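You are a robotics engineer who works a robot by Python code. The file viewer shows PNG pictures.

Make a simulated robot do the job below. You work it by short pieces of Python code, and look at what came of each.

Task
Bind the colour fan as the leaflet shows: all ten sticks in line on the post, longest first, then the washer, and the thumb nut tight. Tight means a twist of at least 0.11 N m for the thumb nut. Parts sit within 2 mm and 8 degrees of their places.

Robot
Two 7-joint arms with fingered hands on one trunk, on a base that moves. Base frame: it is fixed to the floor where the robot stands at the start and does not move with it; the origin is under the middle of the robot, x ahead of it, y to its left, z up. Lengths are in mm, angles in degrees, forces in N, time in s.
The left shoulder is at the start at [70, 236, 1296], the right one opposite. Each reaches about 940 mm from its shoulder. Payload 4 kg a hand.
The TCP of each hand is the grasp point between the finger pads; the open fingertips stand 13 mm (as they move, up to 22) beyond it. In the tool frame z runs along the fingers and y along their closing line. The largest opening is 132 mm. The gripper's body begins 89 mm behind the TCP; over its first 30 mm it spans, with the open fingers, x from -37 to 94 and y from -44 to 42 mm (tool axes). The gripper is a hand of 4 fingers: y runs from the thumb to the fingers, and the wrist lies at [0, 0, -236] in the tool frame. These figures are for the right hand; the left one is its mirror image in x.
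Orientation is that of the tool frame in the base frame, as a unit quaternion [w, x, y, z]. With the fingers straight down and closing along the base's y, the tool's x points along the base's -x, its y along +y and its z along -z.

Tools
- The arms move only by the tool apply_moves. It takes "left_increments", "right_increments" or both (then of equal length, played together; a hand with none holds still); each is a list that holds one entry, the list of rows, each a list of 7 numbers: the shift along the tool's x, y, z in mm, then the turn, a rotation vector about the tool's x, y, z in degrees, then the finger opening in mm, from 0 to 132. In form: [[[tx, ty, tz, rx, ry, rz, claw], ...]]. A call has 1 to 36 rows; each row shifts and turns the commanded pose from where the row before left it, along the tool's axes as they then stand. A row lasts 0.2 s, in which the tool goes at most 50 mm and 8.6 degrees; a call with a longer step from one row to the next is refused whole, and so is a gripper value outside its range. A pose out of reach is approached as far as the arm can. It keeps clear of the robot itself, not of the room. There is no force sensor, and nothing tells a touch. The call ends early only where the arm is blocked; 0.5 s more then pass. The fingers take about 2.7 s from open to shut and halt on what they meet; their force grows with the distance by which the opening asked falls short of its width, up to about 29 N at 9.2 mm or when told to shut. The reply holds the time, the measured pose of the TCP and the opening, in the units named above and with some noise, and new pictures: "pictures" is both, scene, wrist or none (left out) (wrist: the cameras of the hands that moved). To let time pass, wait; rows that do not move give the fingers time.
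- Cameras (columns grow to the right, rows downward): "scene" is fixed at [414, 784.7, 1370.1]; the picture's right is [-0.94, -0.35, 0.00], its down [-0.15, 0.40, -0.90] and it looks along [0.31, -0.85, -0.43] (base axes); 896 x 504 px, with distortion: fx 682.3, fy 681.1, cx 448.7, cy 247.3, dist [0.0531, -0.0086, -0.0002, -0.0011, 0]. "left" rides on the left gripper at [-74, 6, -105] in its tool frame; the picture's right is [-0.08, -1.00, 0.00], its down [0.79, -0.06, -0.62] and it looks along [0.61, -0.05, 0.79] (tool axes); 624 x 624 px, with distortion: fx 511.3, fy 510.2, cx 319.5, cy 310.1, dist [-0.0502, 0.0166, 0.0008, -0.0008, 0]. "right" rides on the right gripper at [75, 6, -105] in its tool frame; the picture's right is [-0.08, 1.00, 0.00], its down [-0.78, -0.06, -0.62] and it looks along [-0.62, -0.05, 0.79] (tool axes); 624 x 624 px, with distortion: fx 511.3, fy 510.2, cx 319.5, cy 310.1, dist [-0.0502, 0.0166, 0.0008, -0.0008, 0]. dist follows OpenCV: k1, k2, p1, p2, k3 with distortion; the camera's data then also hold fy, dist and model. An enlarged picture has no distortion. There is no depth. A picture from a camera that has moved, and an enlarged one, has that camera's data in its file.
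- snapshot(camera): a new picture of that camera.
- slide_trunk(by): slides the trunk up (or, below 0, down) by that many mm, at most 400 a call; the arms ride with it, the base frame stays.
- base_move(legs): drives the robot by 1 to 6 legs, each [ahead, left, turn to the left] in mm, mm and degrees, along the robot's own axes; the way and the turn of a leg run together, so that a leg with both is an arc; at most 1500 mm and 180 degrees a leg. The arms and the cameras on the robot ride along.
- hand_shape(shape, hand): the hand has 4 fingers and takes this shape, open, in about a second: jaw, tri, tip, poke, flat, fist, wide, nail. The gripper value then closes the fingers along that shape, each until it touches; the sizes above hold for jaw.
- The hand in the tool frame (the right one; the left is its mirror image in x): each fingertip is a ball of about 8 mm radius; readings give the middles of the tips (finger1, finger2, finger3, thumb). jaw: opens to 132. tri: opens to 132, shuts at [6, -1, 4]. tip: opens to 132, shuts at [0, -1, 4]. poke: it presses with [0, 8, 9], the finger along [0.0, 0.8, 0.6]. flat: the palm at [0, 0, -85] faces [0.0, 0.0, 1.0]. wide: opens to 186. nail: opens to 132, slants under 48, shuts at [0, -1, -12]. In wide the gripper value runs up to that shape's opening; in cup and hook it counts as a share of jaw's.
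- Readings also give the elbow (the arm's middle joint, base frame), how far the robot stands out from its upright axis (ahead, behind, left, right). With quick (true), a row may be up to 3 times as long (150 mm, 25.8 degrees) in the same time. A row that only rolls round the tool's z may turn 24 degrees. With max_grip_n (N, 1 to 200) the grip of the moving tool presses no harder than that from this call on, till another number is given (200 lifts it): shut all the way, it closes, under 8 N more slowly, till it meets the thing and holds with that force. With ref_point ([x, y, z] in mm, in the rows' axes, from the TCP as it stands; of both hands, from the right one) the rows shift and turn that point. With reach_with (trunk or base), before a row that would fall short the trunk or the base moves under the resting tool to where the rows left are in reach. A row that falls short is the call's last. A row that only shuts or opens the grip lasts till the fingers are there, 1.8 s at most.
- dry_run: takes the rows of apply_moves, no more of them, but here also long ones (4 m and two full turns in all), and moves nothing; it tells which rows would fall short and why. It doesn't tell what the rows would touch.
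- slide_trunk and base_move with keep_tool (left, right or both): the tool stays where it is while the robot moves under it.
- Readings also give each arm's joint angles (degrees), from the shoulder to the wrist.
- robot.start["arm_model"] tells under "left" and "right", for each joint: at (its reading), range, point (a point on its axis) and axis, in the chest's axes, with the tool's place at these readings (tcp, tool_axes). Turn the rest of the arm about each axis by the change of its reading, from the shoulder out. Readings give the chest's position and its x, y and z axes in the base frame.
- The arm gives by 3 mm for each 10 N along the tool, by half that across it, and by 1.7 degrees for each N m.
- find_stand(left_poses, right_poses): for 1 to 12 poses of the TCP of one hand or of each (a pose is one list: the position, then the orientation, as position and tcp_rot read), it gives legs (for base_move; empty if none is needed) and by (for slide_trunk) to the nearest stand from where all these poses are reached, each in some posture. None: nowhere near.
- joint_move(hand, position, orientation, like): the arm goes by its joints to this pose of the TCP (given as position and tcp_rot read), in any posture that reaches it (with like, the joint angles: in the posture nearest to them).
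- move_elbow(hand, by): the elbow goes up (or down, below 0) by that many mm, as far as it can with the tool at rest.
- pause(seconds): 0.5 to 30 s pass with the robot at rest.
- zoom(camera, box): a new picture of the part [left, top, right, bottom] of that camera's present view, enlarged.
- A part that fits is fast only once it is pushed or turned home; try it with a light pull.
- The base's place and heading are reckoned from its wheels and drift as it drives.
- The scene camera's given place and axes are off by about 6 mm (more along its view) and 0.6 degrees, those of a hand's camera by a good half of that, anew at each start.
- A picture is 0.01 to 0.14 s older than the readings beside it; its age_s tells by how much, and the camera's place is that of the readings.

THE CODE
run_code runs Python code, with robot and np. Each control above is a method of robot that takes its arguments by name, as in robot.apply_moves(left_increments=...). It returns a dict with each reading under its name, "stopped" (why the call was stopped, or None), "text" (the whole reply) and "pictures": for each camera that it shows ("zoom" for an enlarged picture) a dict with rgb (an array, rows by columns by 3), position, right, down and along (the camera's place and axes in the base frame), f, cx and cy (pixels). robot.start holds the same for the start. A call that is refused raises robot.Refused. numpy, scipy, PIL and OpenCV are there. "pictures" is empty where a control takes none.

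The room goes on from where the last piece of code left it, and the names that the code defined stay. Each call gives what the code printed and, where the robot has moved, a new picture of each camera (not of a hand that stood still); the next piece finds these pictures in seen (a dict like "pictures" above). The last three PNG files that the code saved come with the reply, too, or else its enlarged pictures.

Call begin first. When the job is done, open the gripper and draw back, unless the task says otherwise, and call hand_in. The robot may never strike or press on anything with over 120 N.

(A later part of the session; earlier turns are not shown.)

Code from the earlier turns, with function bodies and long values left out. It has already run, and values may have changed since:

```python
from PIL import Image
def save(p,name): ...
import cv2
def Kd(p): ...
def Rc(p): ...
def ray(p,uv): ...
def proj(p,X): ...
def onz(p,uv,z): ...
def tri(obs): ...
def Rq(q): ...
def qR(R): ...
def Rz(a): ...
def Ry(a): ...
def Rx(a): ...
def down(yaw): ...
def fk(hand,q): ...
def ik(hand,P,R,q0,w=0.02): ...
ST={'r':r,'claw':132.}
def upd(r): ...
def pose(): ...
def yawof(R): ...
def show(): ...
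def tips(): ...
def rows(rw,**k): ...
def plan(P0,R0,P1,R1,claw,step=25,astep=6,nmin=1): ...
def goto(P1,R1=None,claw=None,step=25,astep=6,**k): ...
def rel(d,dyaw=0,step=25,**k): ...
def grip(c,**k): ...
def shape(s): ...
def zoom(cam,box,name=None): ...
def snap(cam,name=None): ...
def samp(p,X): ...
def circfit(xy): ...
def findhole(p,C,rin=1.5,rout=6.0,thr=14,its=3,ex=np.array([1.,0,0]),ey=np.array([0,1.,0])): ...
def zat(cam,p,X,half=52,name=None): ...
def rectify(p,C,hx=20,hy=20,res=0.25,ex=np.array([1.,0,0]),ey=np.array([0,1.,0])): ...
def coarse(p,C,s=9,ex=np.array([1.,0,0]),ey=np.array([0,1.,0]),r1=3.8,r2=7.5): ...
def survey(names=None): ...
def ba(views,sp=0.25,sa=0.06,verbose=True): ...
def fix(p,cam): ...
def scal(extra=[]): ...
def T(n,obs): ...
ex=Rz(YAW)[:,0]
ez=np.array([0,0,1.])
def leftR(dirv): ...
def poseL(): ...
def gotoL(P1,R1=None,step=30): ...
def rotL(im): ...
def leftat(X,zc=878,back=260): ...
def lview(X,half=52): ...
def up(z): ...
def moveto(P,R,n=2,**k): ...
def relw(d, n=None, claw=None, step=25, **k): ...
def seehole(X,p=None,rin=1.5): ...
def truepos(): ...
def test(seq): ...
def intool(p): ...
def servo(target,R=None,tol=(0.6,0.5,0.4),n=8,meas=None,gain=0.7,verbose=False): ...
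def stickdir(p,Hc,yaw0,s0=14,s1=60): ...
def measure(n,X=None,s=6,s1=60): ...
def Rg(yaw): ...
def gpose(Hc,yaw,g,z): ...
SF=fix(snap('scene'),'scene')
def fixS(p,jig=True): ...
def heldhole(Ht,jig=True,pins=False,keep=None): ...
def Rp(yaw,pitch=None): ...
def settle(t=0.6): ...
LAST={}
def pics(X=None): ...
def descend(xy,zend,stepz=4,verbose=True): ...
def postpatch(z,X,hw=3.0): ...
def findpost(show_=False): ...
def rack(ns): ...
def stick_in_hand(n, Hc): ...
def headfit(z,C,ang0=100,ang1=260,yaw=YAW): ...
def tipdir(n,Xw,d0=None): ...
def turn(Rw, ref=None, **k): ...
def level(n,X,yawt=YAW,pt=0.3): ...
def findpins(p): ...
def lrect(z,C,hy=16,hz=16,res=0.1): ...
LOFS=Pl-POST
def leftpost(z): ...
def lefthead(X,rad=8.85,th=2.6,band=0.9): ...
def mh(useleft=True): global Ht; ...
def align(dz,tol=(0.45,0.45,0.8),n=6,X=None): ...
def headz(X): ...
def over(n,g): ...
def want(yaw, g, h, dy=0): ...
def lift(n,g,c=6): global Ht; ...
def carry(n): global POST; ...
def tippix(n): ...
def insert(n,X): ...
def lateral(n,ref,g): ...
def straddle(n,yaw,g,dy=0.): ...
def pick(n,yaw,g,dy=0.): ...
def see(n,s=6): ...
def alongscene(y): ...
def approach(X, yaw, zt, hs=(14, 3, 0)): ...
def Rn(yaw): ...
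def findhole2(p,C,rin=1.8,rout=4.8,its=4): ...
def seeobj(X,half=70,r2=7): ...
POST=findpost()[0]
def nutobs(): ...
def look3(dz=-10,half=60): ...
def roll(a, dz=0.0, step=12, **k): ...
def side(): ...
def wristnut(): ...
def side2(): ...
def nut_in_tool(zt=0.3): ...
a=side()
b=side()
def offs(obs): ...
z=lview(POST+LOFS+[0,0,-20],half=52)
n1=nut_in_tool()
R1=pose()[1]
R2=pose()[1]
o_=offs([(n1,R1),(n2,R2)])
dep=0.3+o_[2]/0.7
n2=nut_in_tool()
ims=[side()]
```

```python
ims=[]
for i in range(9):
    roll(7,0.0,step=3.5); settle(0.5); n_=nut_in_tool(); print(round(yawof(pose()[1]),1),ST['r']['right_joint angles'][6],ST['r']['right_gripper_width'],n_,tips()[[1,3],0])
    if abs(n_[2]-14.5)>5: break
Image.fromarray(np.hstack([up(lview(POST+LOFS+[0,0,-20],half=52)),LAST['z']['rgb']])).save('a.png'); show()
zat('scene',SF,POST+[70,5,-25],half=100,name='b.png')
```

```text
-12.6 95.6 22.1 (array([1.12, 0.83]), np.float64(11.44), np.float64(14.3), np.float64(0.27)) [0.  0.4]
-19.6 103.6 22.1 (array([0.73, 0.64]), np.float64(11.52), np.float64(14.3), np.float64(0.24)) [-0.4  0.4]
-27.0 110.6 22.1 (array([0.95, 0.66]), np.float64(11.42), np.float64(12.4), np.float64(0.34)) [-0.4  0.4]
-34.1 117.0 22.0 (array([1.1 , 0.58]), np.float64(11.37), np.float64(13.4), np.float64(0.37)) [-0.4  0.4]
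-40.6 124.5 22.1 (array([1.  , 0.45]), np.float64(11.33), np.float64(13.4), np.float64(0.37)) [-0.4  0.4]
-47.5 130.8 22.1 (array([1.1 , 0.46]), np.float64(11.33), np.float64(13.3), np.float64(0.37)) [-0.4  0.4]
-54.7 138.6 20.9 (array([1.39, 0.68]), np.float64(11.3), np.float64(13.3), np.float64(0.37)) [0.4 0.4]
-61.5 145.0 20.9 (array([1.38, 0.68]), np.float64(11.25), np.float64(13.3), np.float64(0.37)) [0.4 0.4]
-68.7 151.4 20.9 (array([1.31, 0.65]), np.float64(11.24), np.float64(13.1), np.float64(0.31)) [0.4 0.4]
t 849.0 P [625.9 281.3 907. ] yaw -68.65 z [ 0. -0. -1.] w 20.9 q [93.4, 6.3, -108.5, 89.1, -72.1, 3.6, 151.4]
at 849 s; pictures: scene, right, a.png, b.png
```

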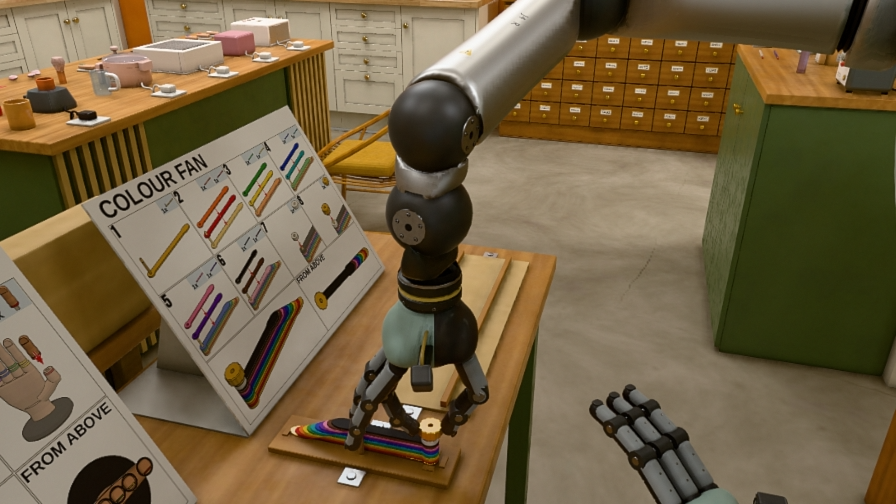

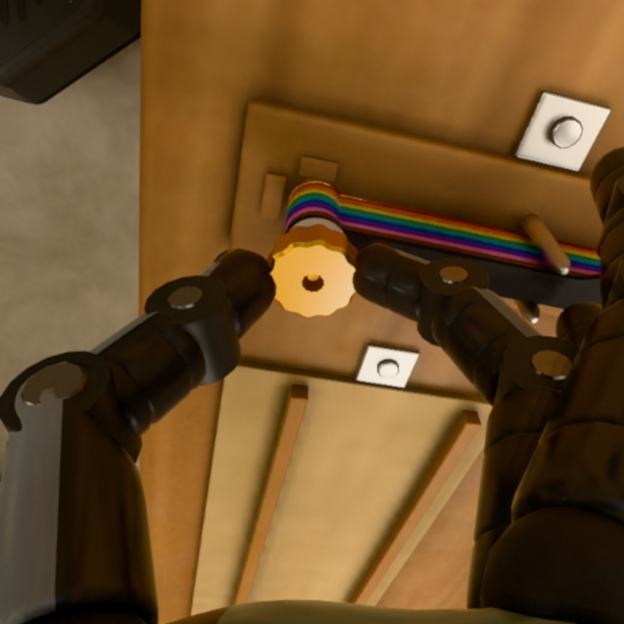

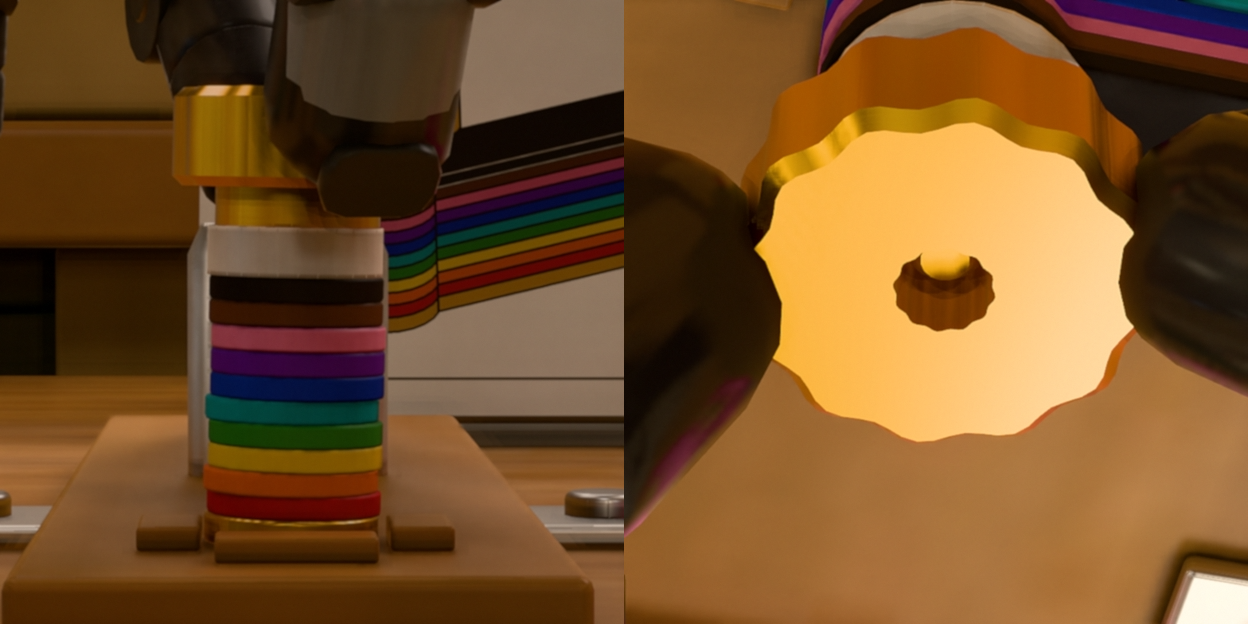

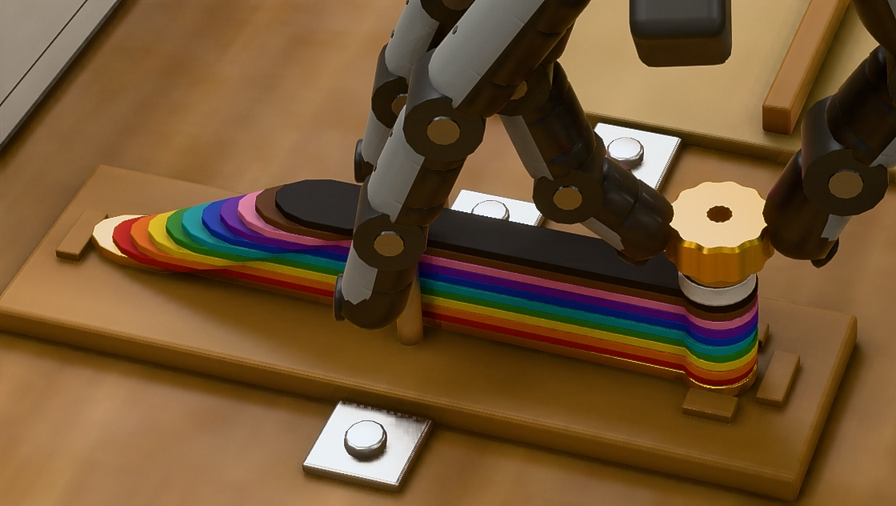

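```python
def grab():
    return [np.asarray(snap('right')['rgb']).astype(np.float32) for i in range(2)]
def springback(A,B,p):
    # turn of the hand (deg, >0 = clockwise from above) between two picture sets, from the fixed table top
    out=[]
    xs=np.arange(-130,130,0.4); X=POST*[1,1,0]+[0,0,857]+xs[:,None,None]*np.array([1.,0,0])+xs[None,:,None]*np.array([0,1.,0])
    uv=proj(p,X.reshape(-1,3)).reshape(len(xs),len(xs),2).astype(np.float32); front=((X-p['position'])@p['along'])>60
    ms=[]
    for S_ in (A,B):
        im=np.mean(S_,0); dark=(im.max(2)<75)|((abs(im[...,0]-im[...,2])<25)&(im.max(2)<150))
        ms.append(cv2.dilate(cv2.morphologyEx(dark.astype(np.uint8),cv2.MORPH_OPEN,np.ones((5,5),np.uint8)),np.ones((31,31),np.uint8))>0)
        out.append(cv2.remap(im.mean(2),uv[...,0],uv[...,1],cv2.INTER_CUBIC))
    ok=~(ms[0]|ms[1]); ok[:8]=ok[-8:]=False; ok[:,:8]=ok[:,-8:]=False
    for s in np.arange(-10,175,5):
        for h in (862,875,888,905 if s<15 else 888):
            u=proj(p,POST*[1,1,0]+ex*s+ez*h); 
            if np.all(abs(u)<2000): 
                o8=ok.astype(np.uint8); cv2.circle(o8,(int(u[0]),int(u[1])),55 if s<15 else 34,0,-1); ok=o8>0
    m=(cv2.remap(ok.astype(np.uint8),uv[...,0],uv[...,1],cv2.INTER_NEAREST)>0)&front&(X[...,0]>575)
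    hp=[cv2.GaussianBlur(o,(0,0),1.0)-cv2.GaussianBlur(o,(0,0),6) for o in out]; m=cv2.erode(m.astype(np.uint8),np.ones((15,15),np.uint8))
    W=np.eye(2,3,dtype=np.float32); cc,W=cv2.findTransformECC(hp[0],hp[1],W,cv2.MOTION_EUCLIDEAN,(3,200,1e-7),m,1)
    c=np.array([len(xs)/2]*2); sh=(W[:,:2]@c+W[:,2]-c)*0.4
    return round(-np.degrees(np.arctan2(W[1,0],W[0,0])),3),sh,round(cc,3),int(m.sum())
p=fix(snap('right'),'right'); A=grab(); n0=nut_in_tool(); q7=ST['r']['right_joint angles'][6]
grip(37,max_grip_n=200); grip(37); settle(1.0); B=grab()
print(springback(A,B,p),q7,ST['r']['right_joint angles'][6],n0,nut_in_tool())
roll(-2.0,step=1); settle(); C_=grab(); print('check -2 deg:',springback(B,C_,p))
zat('scene',SF,POST+[70,5,-25],half=100,name='b.png')
```

```text
(np.float32(0.0), array([ 0.1 , -0.27]), 0.997, 54253) 151.4 151.4 (array([1.3 , 0.65]), np.float64(11.24), np.float64(13.1), np.float64(0.32)) (array([2.55, 0.66]), np.float64(11.4), np.float64(12.9), np.float64(0.26))
Traceback (most recent call last):
  File "code95", line 27, in <module>
    roll(-2.0,step=1); settle(); C_=grab(); print('check -2 deg:',springback(B,C_,p))
                                                                  ~~~~~~~~~~^^^^^^^^
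  File "code95", line 21, in springback
    W=np.eye(2,3,dtype=np.float32); cc,W=cv2.findTransformECC(hp[0],hp[1],W,cv2.MOTION_EUCLIDEAN,(3,200,1e-7),m,1)
                                         ~~~~~~~~~~~~~~~~~~~~^^^^^^^^^^^^^^^^^^^^^^^^^^^^^^^^^^^^^^^^^^^^^^^^^^^^^
cv2.error: OpenCV(4.12.0) /io/opencv/modules/video/src/ecc.cpp:589: error: (-7:Iterations do not converge) The algorithm stopped before its convergence. The correlation is going to be minimized. Images may be uncorrelated or non-overlapped in function 'findTransformECC'
at 854 s; pictures: scene, right, 2243_zoom.png, 2250_zoom.png
```

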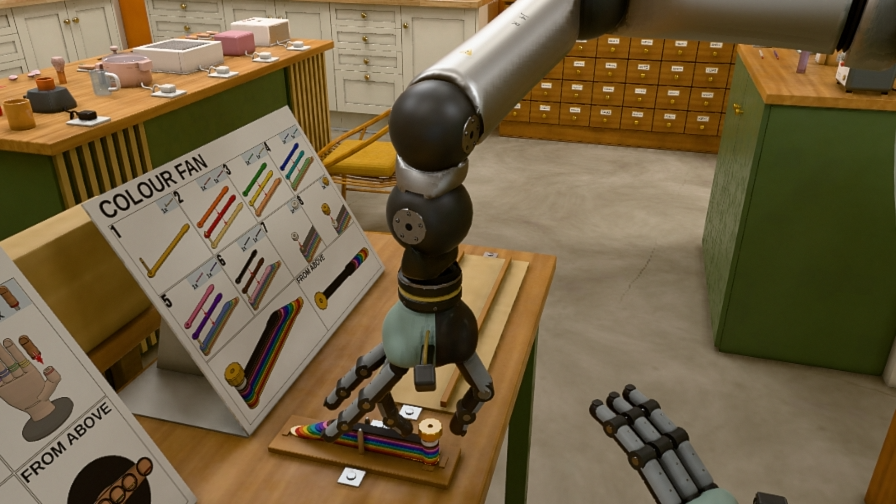

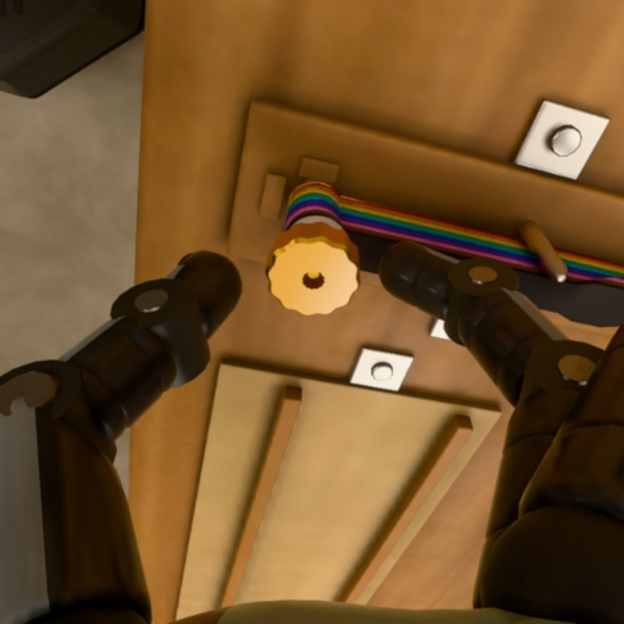

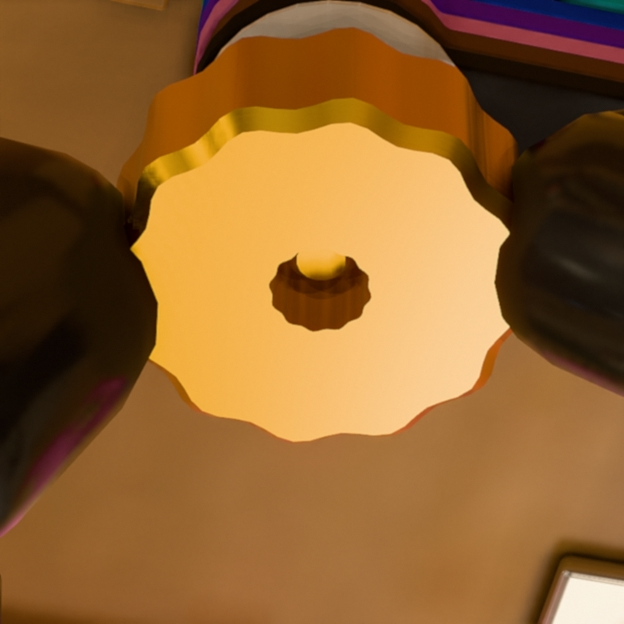

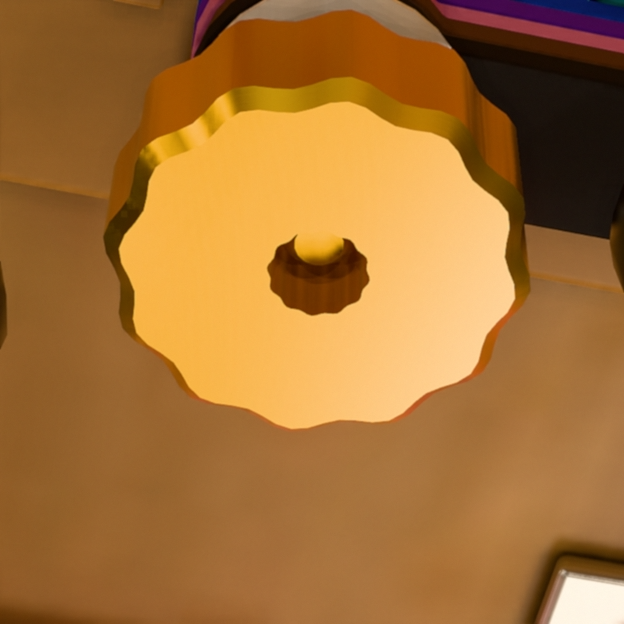

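```python
def regrip(F,back=(90,90),dz=-0.6):
    roll(-back[0],step=15); settle(); n1=nut_in_tool(); R1=pose()[1]
    roll(-back[1],step=15); settle(); n2=nut_in_tool(); R2=pose()[1]; print(n1,n2)
    o_=offs([(n1,R1),(n2,R2)]); dep=0.3+o_[2]/0.7; print(o_,'depth',dep)
    relw([0.9*o_[0],0.9*o_[1],-np.clip(dep-0.6,0,1.5)],n=2); settle(0.5); n2=nut_in_tool(); print(n2)
    roll((n2[2])%30-15+0.01)
    grip(0,max_grip_n=F); grip(0); relw([0,0,dz],n=2); settle(0.5); n_=nut_in_tool(); print(ST['r']['right_gripper_width'],tips().tolist(),n_); return n_
def tighten(ph0,nmax=18,da=7,lag=6):
    last=ph0; tot=0
    for i in range(nmax):
        if yawof(pose()[1])<-66 and yawof(pose()[1])>-100: print('end of wrist'); break
        roll(da,0.0,step=3.5); settle(0.5); n_=nut_in_tool(); d=(last-n_[2]+10)%30-10; tot+=d; last=n_[2]
        print(round(yawof(pose()[1]),1),ST['r']['right_gripper_width'],n_,'lag %.1f'%tot)
        if tot>lag: break
    return last
n_=regrip(8)
ph=tighten(n_[2])
Image.fromarray(np.hstack([up(lview(POST+LOFS+[0,0,-20],half=52)),LAST['z']['rgb']])).save('a.png'); show()
zat('scene',SF,POST+[70,5,-25],half=100,name='b.png')
```

```text
(array([1.01, 0.52]), np.float64(11.37), np.float64(15.0), np.float64(0.37)) (array([ 0.85, -0.37]), np.float64(11.59), np.float64(17.9), np.float64(0.17))
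[0.01 0.68 1.18] depth 1.981490499345422
(array([-0.09, -1.25]), np.float64(11.68), np.float64(15.4), np.float64(0.2))
20.4 [[23.4, 78.4, 4.6], [-1.0, 17.2, 5.1], [-23.9, 78.3, 4.5], [-0.3, -19.2, 3.2]] (array([-0.51, -0.39]), np.float64(11.75), np.float64(14.2), np.float64(0.21))
105.5 20.4 (array([-0.2, -0.4]), np.float64(11.59), np.float64(14.4), np.float64(0.28)) lag -0.2
98.8 20.4 (array([-0.2 , -0.38]), np.float64(11.6), np.float64(14.0), np.float64(0.29)) lag 0.2
91.9 20.5 (array([-0.39, -0.36]), np.float64(11.62), np.float64(13.5), np.float64(0.38)) lag 0.7
84.6 20.5 (array([-0.4 , -0.34]), np.float64(11.6), np.float64(13.7), np.float64(0.34)) lag 0.5
77.8 20.5 (array([-0.56, -0.24]), np.float64(11.66), np.float64(13.6), np.float64(0.31)) lag 0.6
70.9 20.5 (array([-0.33, -0.2 ]), np.float64(11.58), np.float64(13.4), np.float64(0.37)) lag 0.8
63.7 20.5 (array([-0.43, -0.34]), np.float64(11.56), np.float64(13.4), np.float64(0.37)) lag 0.8
56.7 20.5 (array([-0.21, -0.23]), np.float64(11.62), np.float64(13.0), np.float64(0.31)) lag 1.2
49.6 20.5 (array([-0.26, -0.28]), np.float64(11.64), np.float64(12.9), np.float64(0.24)) lag 1.3
42.8 20.5 (array([-0.45, -0.32]), np.float64(11.57), np.float64(13.3), np.float64(0.37)) lag 0.9
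35.6 20.5 (array([-0.34, -0.28]), np.float64(11.58), np.float64(13.3), np.float64(0.35)) lag 0.9
28.7 20.5 (array([-0.18, -0.26]), np.float64(11.54), np.float64(13.0), np.float64(0.37)) lag 1.2
21.7 20.4 (array([-0.2 , -0.29]), np.float64(11.56), np.float64(12.9), np.float64(0.37)) lag 1.3
14.6 20.4 (array([-0.1 , -0.27]), np.float64(11.55), np.float64(12.8), np.float64(0.37)) lag 1.4
7.8 20.4 (array([-0.03, -0.26]), np.float64(11.56), np.float64(12.8), np.float64(0.37)) lag 1.4
0.8 20.4 (array([-0.45, -0.26]), np.float64(11.56), np.float64(12.8), np.float64(0.37)) lag 1.4
-6.2 20.4 (array([-0.2 , -0.29]), np.float64(11.56), np.float64(12.7), np.float64(0.37)) lag 1.5
-13.1 20.4 (array([-0.  , -0.29]), np.float64(11.59), np.float64(13.0), np.float64(0.31)) lag 1.2
t 885.4 P [627.1 283.1 903.9] yaw -13.09 z [-0.  0. -1.] w 20.4 q [94.3, 6.1, -109.7, 89.2, -70.7, 4.7, 96.2]
at 885 s; pictures: scene, right, a.png, b.png
```

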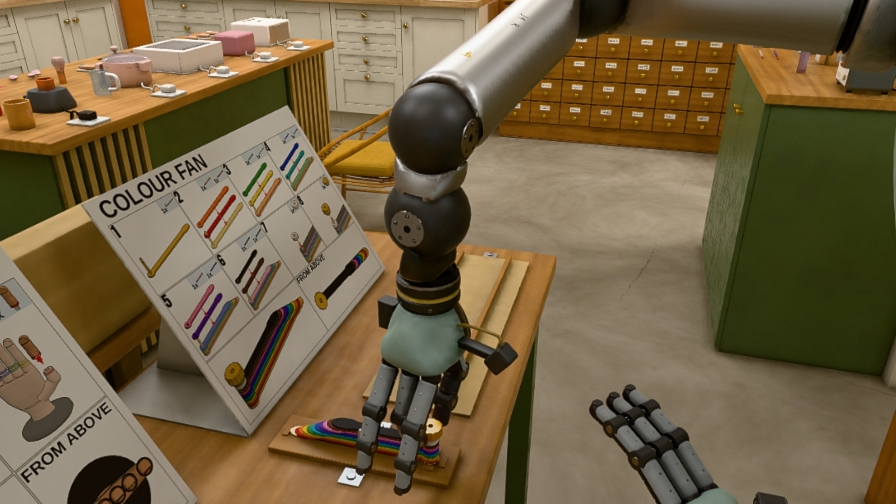

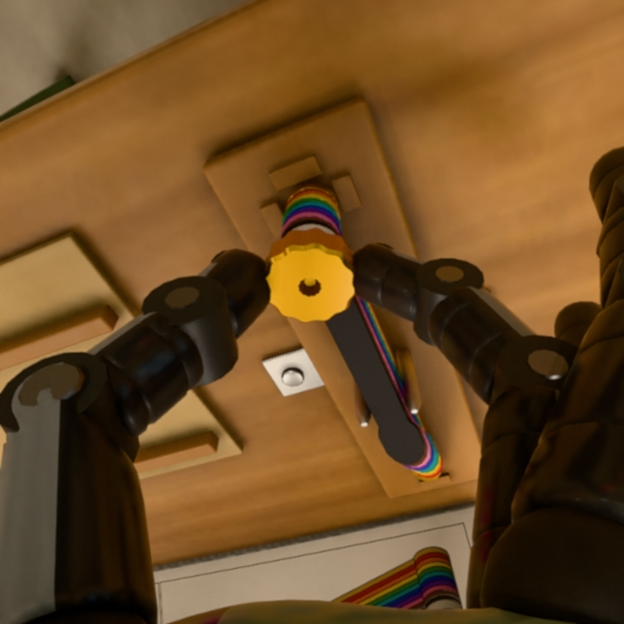

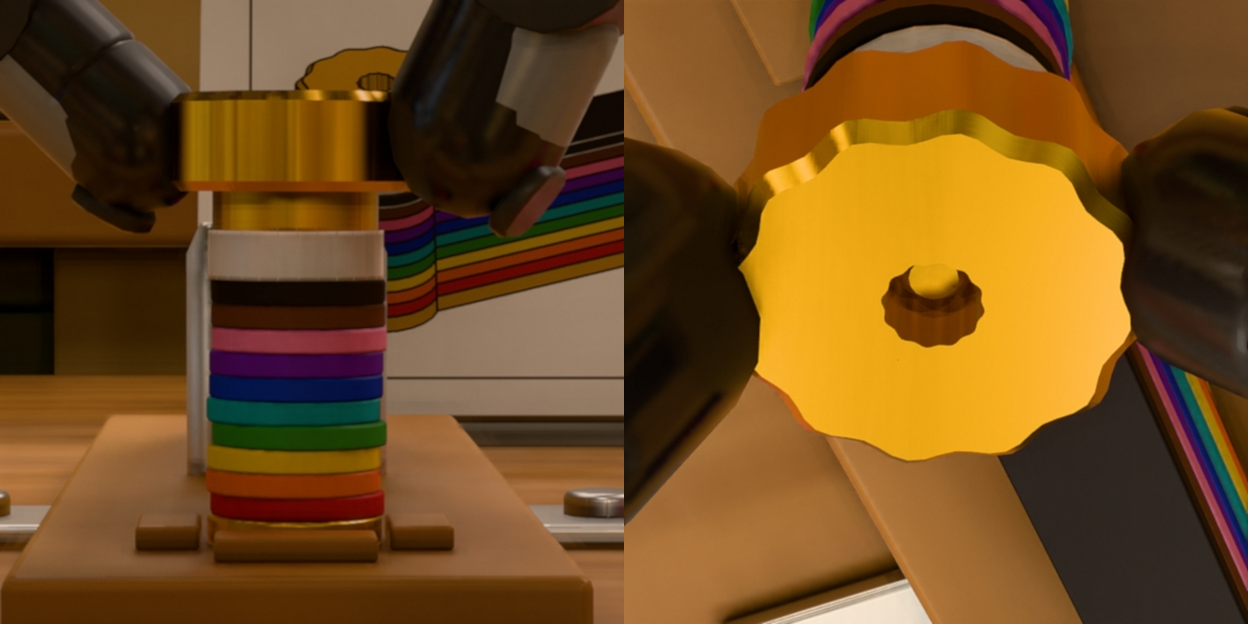

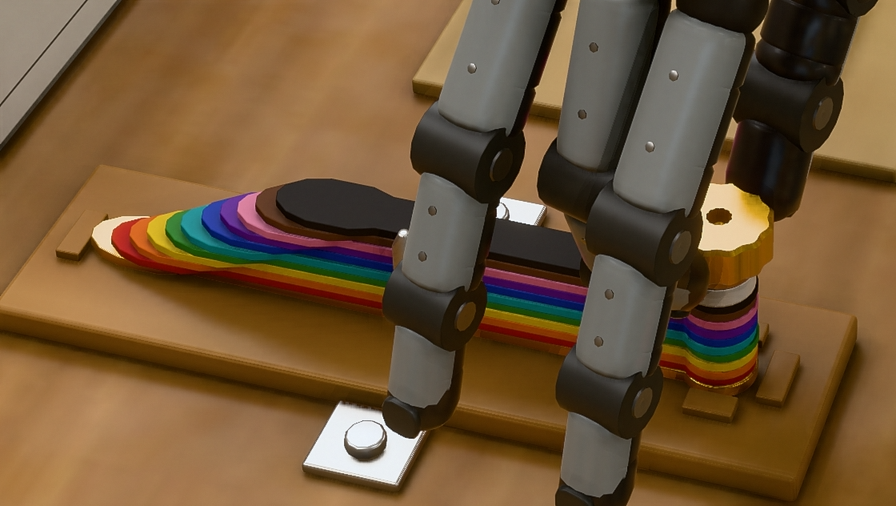

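```python
ph=tighten(ph,nmax=8,lag=5)
p=fix(snap('right'),'right'); A=grab(); n0=nut_in_tool(); a=up(lview(POST+LOFS+[0,0,-20],half=52))
grip(37,max_grip_n=200); grip(37); settle(1.0); B=grab()
try: print(springback(A,B,p))
except Exception as e: print(e)
print(n0,nut_in_tool())
Image.fromarray(np.hstack([a,up(lview(POST+LOFS+[0,0,-20],half=52))])).save('a.png'); show()
zat('scene',SF,POST+[70,5,-25],half=100,name='b.png')
```

```text
-20.4 20.5 (array([-0.36, -0.27]), np.float64(11.62), np.float64(12.2), np.float64(0.3)) lag 0.8
-27.5 20.5 (array([-0.24, -0.31]), np.float64(11.63), np.float64(11.8), np.float64(0.33)) lag 1.2
-34.2 20.5 (array([-0.36, -0.33]), np.float64(11.6), np.float64(12.5), np.float64(0.37)) lag 0.5
-41.1 20.0 (array([-0.25, -0.7 ]), np.float64(11.54), np.float64(12.4), np.float64(0.37)) lag 0.6
-48.1 19.9 (array([-0.17, -0.95]), np.float64(11.44), np.float64(12.3), np.float64(0.37)) lag 0.7
-54.9 19.7 (array([-0.22, -0.9 ]), np.float64(11.48), np.float64(12.4), np.float64(0.38)) lag 0.6
-62.0 19.7 (array([-0.34, -0.88]), np.float64(11.52), np.float64(12.2), np.float64(0.34)) lag 0.8
-69.2 19.7 (array([-0.14, -0.82]), np.float64(11.51), np.float64(11.7), np.float64(0.3)) lag 1.3
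(np.float32(0.018), array([ 0.15, -0.15]), 0.993, 51215)
(array([-0.15, -0.83]), np.float64(11.51), np.float64(11.8), np.float64(0.3)) (array([ 0.66, -0.62]), np.float64(11.57), np.float64(11.9), np.float64(0.27))
t 898.7 P [626.5 282.5 903.2] yaw -69.22 z [ 0. -0. -1.] w 36.2 q [92.7, 6.3, -107.9, 88.8, -72.5, 3.0, 151.7]
at 899 s; pictures: scene, right, a.png, b.png
```

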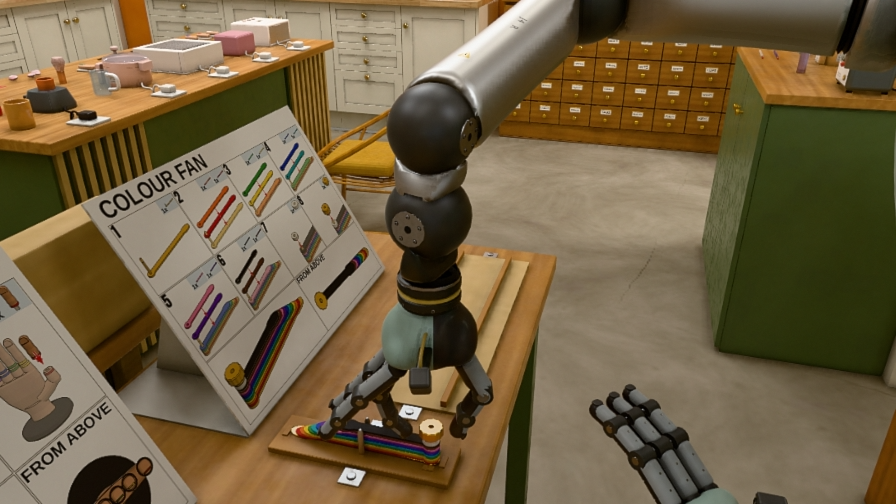

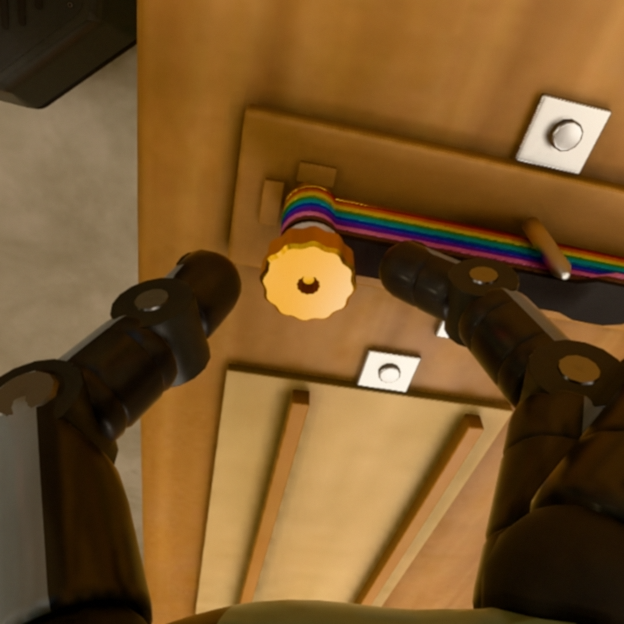

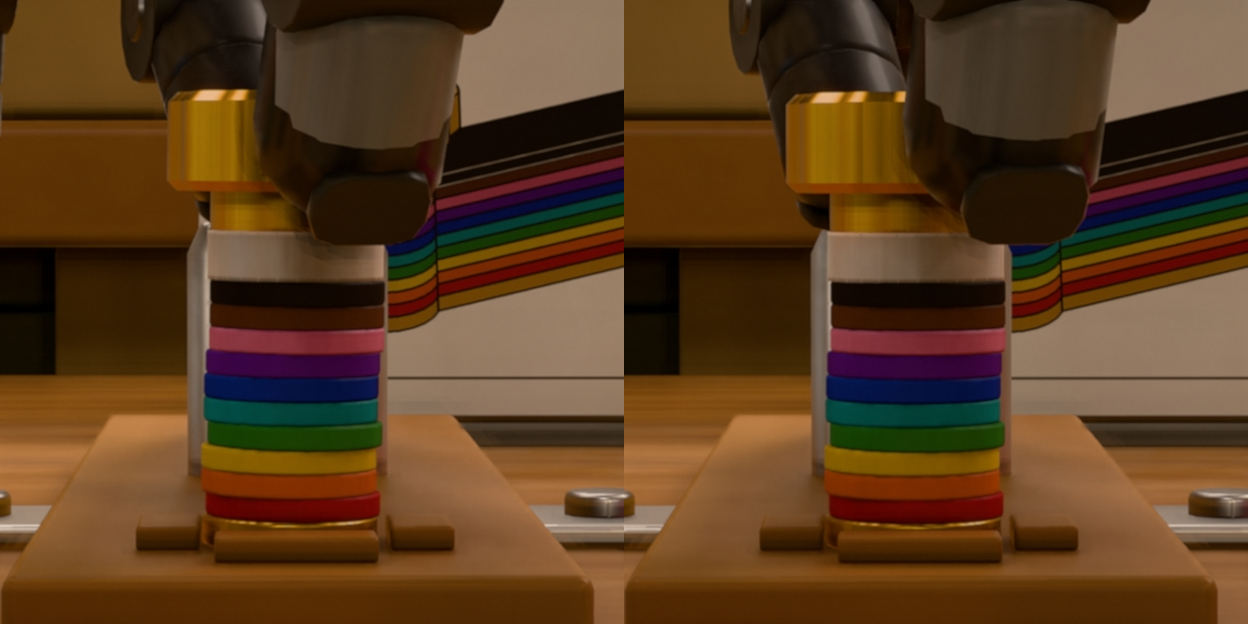

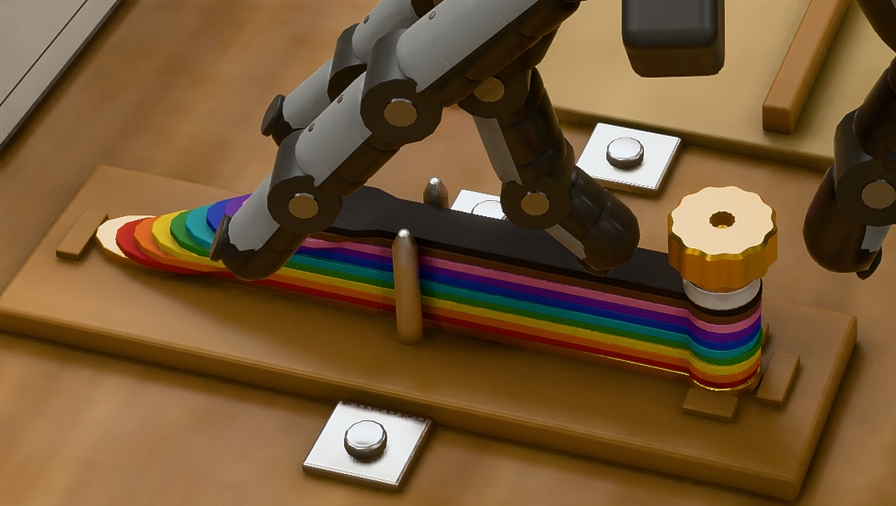

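```python
relw([0,0,1.0],n=1)
n_=regrip(2,back=(120,90),dz=-0.2)
ph=tighten(n_[2],nmax=4,da=5,lag=8)
save(LAST['z'],'a.png')
```

```text
(array([1.11, 1.16]), np.float64(11.56), np.float64(12.3), np.float64(0.2)) (array([0.12, 0.21]), np.float64(11.52), np.float64(10.7), np.float64(0.25))
[-1.04  0.57  0.89] depth 1.5704166841056604
(array([ 0.29, -0.4 ]), np.float64(11.58), np.float64(10.7), np.float64(0.26))
22.6 [[22.6, 99.1, -9.4], [0.3, 18.6, 5.2], [-23.0, 96.2, -7.3], [-0.7, -20.8, 3.0]] (array([ 0.36, -0.01]), np.float64(11.63), np.float64(15.4), np.float64(0.27))
140.1 22.8 (array([ 0.25, -0.15]), np.float64(11.63), np.float64(10.7), np.float64(0.26)) lag 4.7
135.1 22.7 (array([ 0.44, -0.22]), np.float64(11.62), np.float64(7.5), np.float64(0.28)) lag 7.9
129.8 23.3 (array([ 0.08, -0.27]), np.float64(11.63), np.float64(5.4), np.float64(0.27)) lag 10.0
at 912 s; pictures: scene, right, a.png
```

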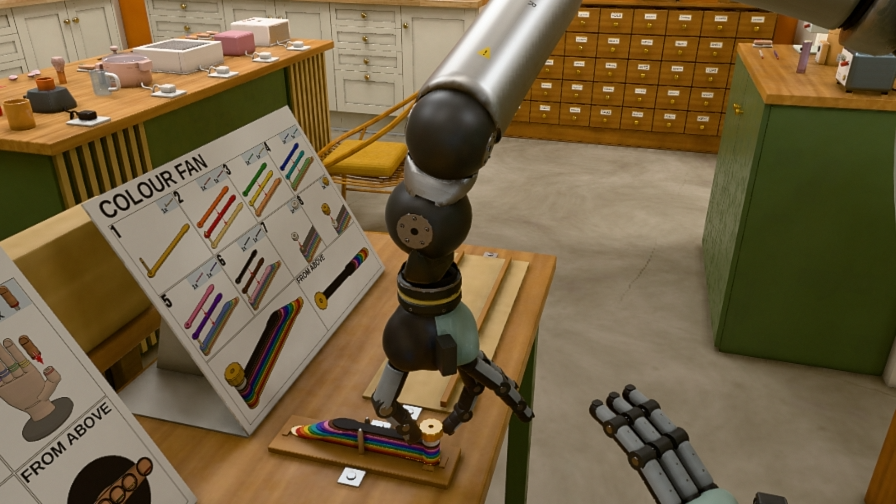

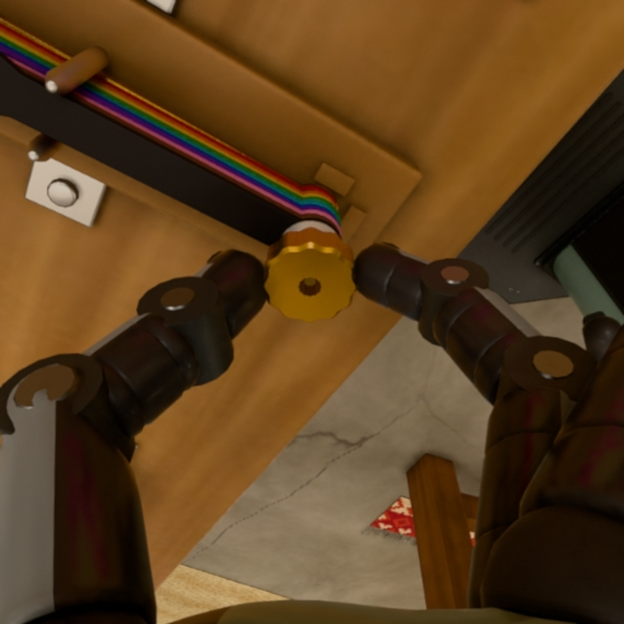

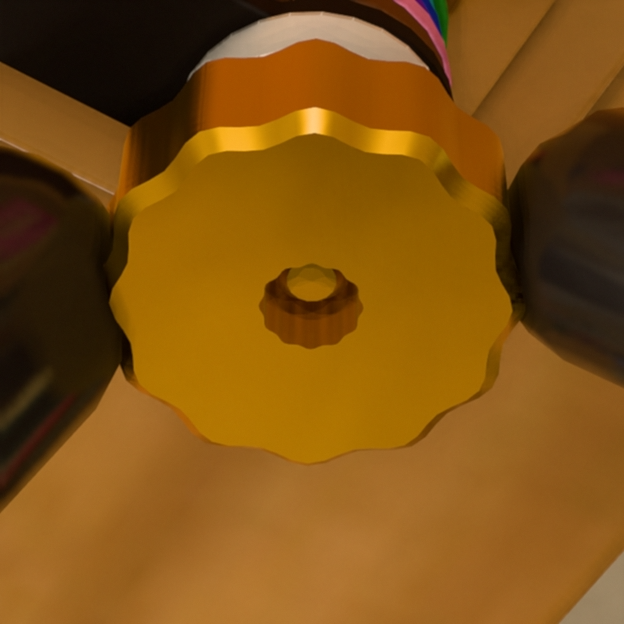

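```python
grip(37,max_grip_n=200); grip(37); settle(0.5)
n_=regrip(8,back=(30,60),dz=-0.5)
def tighten(ph0,nmax=18,da=7,lag=6):
    last=ph0; tot=0
    for i in range(nmax):
        if ST['r']['right_joint angles'][6]+da>156: print('end of wrist'); break
        roll(da,da/360,step=4); settle(0.5); n_=nut_in_tool(); d=(last-n_[2]+8)%30-8; tot+=d; last=n_[2]
        print(round(yawof(pose()[1]),1),ST['r']['right_gripper_width'],n_[0],n_[2],'lag %.1f'%tot)
        if tot>lag: break
    return last
ph=tighten(n_[2],nmax=14,da=12,lag=7)
Image.fromarray(np.hstack([up(lview(POST+LOFS+[0,0,-20],half=52)),LAST['z']['rgb']])).save('a.png'); show()
zat('scene',SF,POST+[70,5,-25],half=100,name='b.png')
```

```text
(array([ 0.23, -0.37]), np.float64(11.66), np.float64(5.7), np.float64(0.19)) (array([0.02, 0.15]), np.float64(11.66), np.float64(7.0), np.float64(0.33))
[ 0.53 -0.04 -0.52] depth -0.4465450405705557
(array([0.03, 0.19]), np.float64(11.66), np.float64(7.1), np.float64(0.32))
20.7 [[22.8, 78.1, 4.0], [-0.1, 17.4, 5.1], [-22.8, 81.2, 3.1], [0.5, -19.6, 3.0]] (array([-0.26, -0.62]), np.float64(11.64), np.float64(13.9), np.float64(0.42))
-143.6 20.6 [-0.4  -0.64] 12.4 lag 1.5
-156.0 20.6 [-0.03 -0.56] 12.5 lag 1.4
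-168.1 20.7 [-0.48 -0.41] 12.6 lag 1.3
179.9 20.6 [-0.33 -0.44] 12.5 lag 1.4
168.2 20.6 [-0.16 -0.39] 11.7 lag 2.2
156.0 20.6 [-0.02 -0.41] 9.7 lag 4.2
143.9 20.6 [-0.36 -0.42] 9.5 lag 4.4
131.9 20.6 [-0.23 -0.4 ] 8.4 lag 5.5
120.0 20.6 [-0.07 -0.43] 9.5 lag 4.4
108.0 20.6 [-0.09 -0.38] 9.2 lag 4.7
96.2 20.6 [-0.3  -0.36] 8.9 lag 5.0
84.1 20.6 [-0.34 -0.43] 7.4 lag 6.5
72.2 20.6 [-1.35 -0.07] 1.0 lag 12.9
t 943.5 P [626.7 282.5 903.3] yaw 72.18 z [ 0.  0. -1.] w 20.6 q [95.0, 5.9, -110.3, 89.6, -70.1, 5.1, 11.6]
at 944 s; pictures: scene, right, a.png, b.png
```

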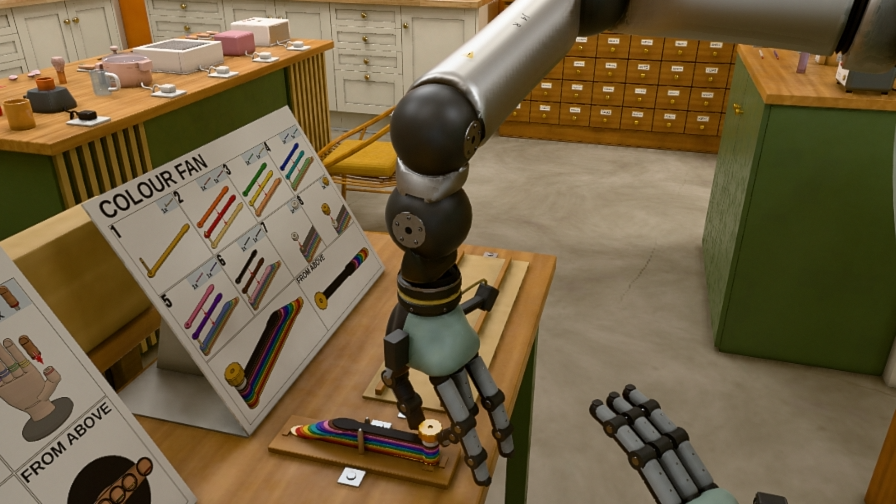

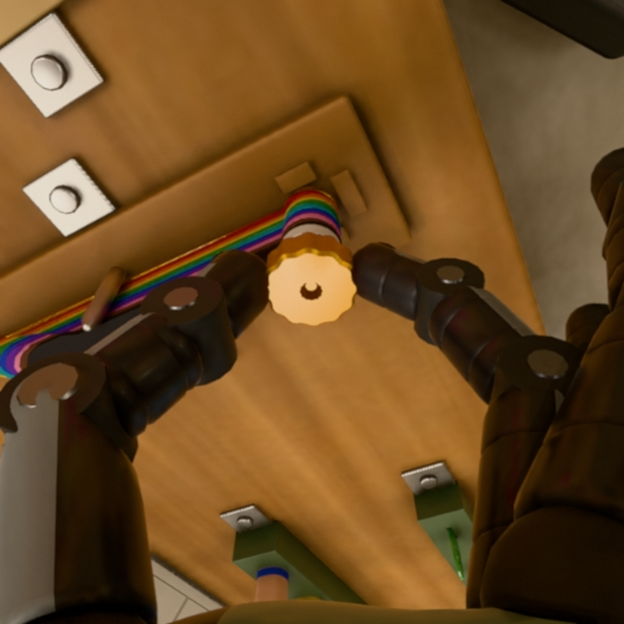

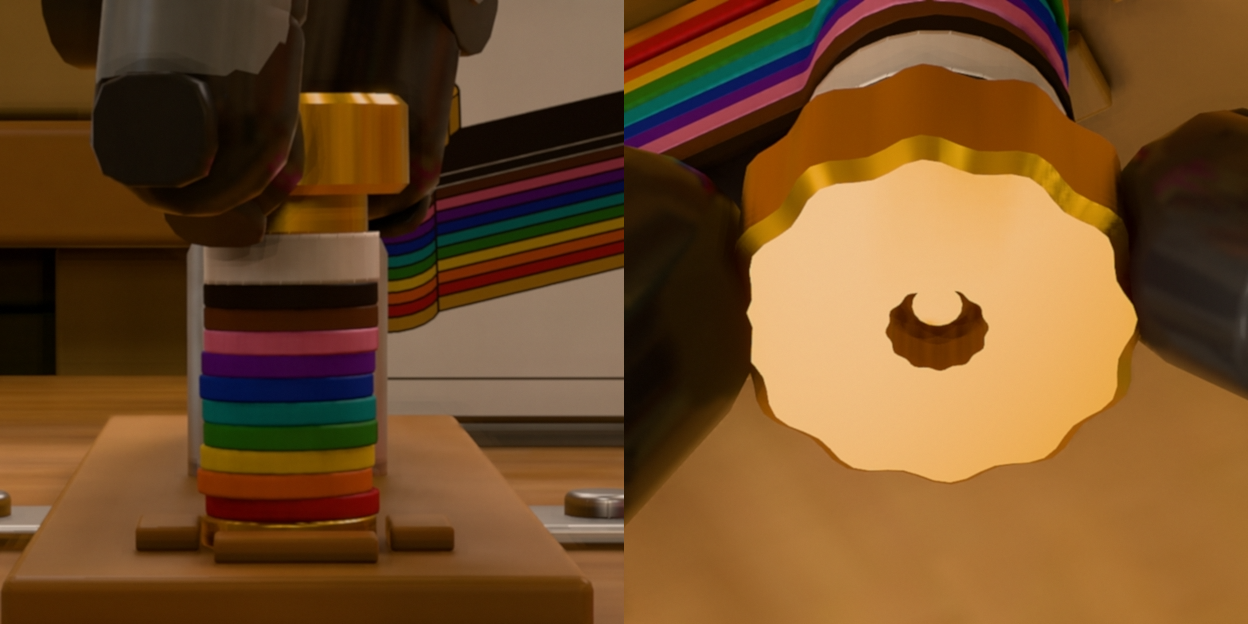

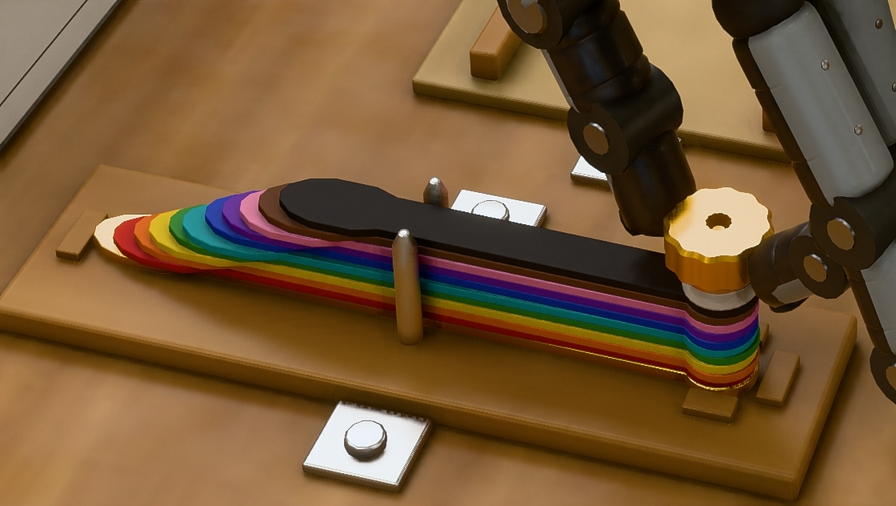

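```python
show()
```

```text
t 943.5 P [626.7 282.5 903.3] yaw 72.18 z [ 0.  0. -1.] w 20.6 q [95.0, 5.9, -110.3, 89.6, -70.1, 5.1, 11.6]
at 944 s; pictures: none, as the robot has not moved
```

```python
grip(37,max_grip_n=200); grip(37); relw([0,0,1],n=1); settle(0.5); show()
n_=regrip(14,back=(45,60),dz=-0.5); show()
```

```text
t 946.7 P [627.1 282.6 903.3] yaw 72.02 z [ 0.  0. -1.] w 36.9 q [95.0, 5.9, -110.3, 89.6, -70.2, 5.1, 11.7]
(array([ 0.48, -0.5 ]), np.float64(11.65), np.float64(15.3), np.float64(0.12)) (array([ 1.01, -0.48]), np.float64(11.54), np.float64(14.9), np.float64(0.25))
[0.22 0.31 0.53] depth 1.0578576797393167
(array([ 0.35, -0.22]), np.float64(11.61), np.float64(15.4), np.float64(0.27))
20.0 [[23.0, 84.9, -0.1], [0.6, 17.3, 4.5], [-23.3, 81.0, 3.0], [-0.6, -19.1, 2.5]] (array([-0.04, -0.78]), np.float64(11.62), np.float64(15.5), np.float64(0.3))
t 954.7 P [626.1 283.6 903.7] yaw 176.56 z [-0. -0. -1.] w 20.0 q [105.7, 0.6, -125.3, 92.5, -54.5, 14.2, -85.1]
at 955 s; pictures: scene, right, 2523_zoom.png, 2527_zoom.png, 2534_zoom.png
```

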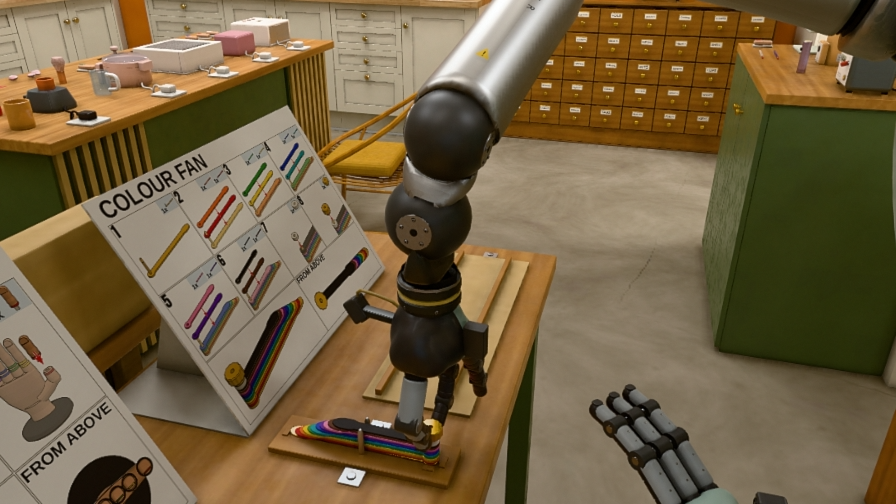

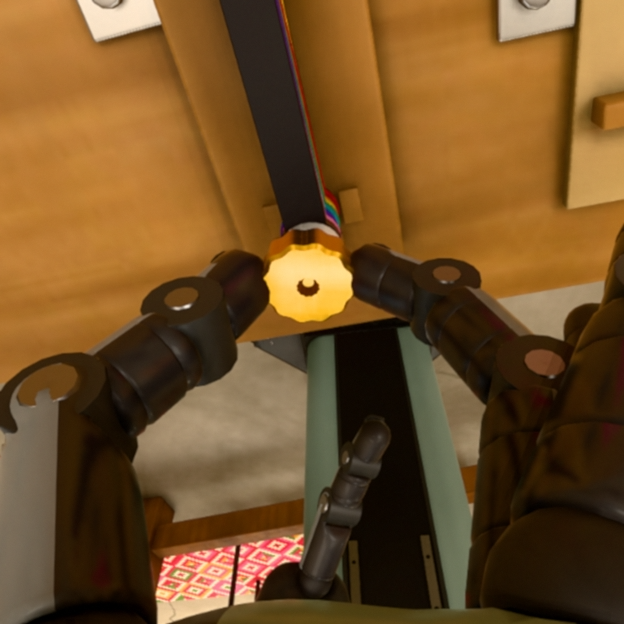

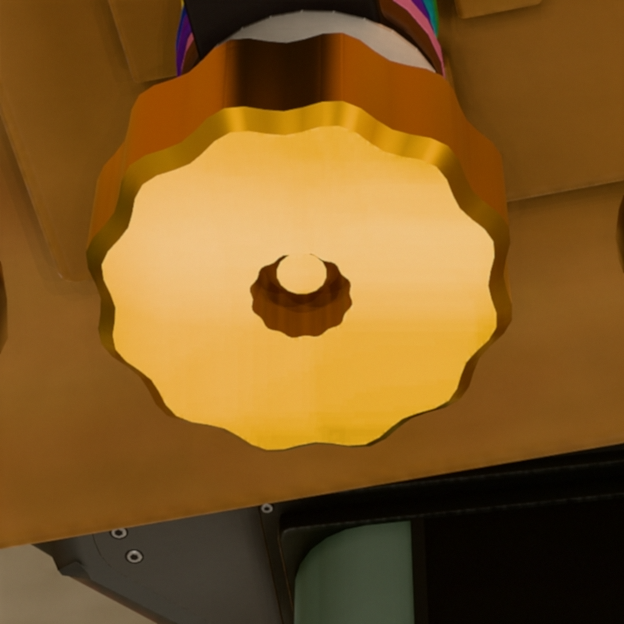

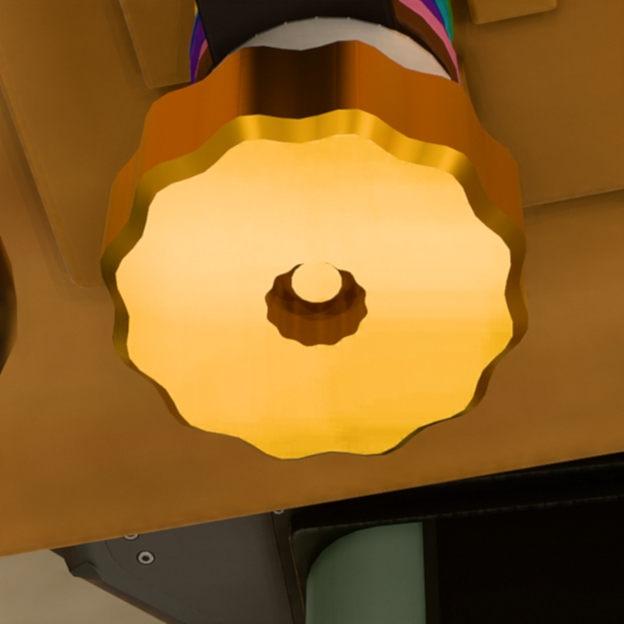

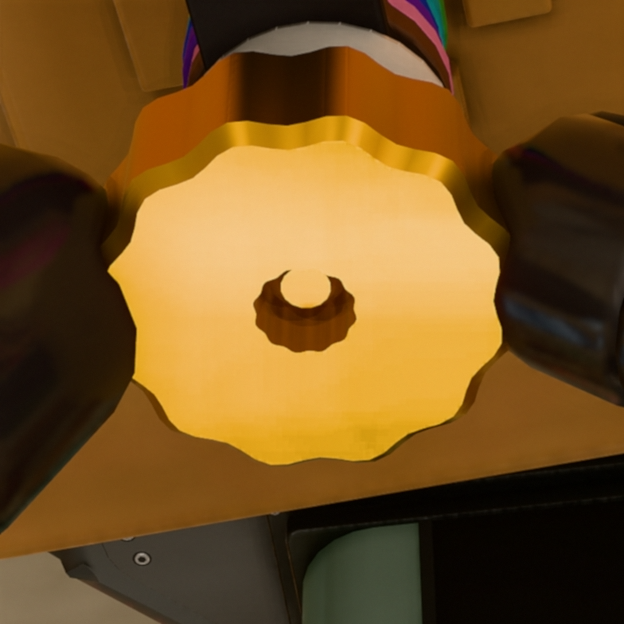

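```python
ph=tighten(n_[2],nmax=8,da=7,lag=7); show()
a=up(lview(POST+LOFS+[0,0,-20],half=52))
```

```text
169.6 20.6 [-0.1 -0.9] 12.0 lag 3.5
162.8 20.6 [-0.14 -0.78] 11.2 lag 4.3
155.7 20.6 [-0.21 -0.76] 11.5 lag 4.0
148.7 20.6 [-0.18 -0.77] 10.2 lag 5.3
141.8 20.7 [-0.38 -0.75] 8.4 lag 7.1
t 962.4 P [626.5 284.2 903.6] yaw 141.83 z [-0.  0. -1.] w 20.7 q [101.4, 3.1, -119.3, 91.3, -61.0, 10.8, -53.8]
at 962 s; pictures: scene, right, 2551_zoom.png, 2555_zoom.png, 2557_zoom.png
```

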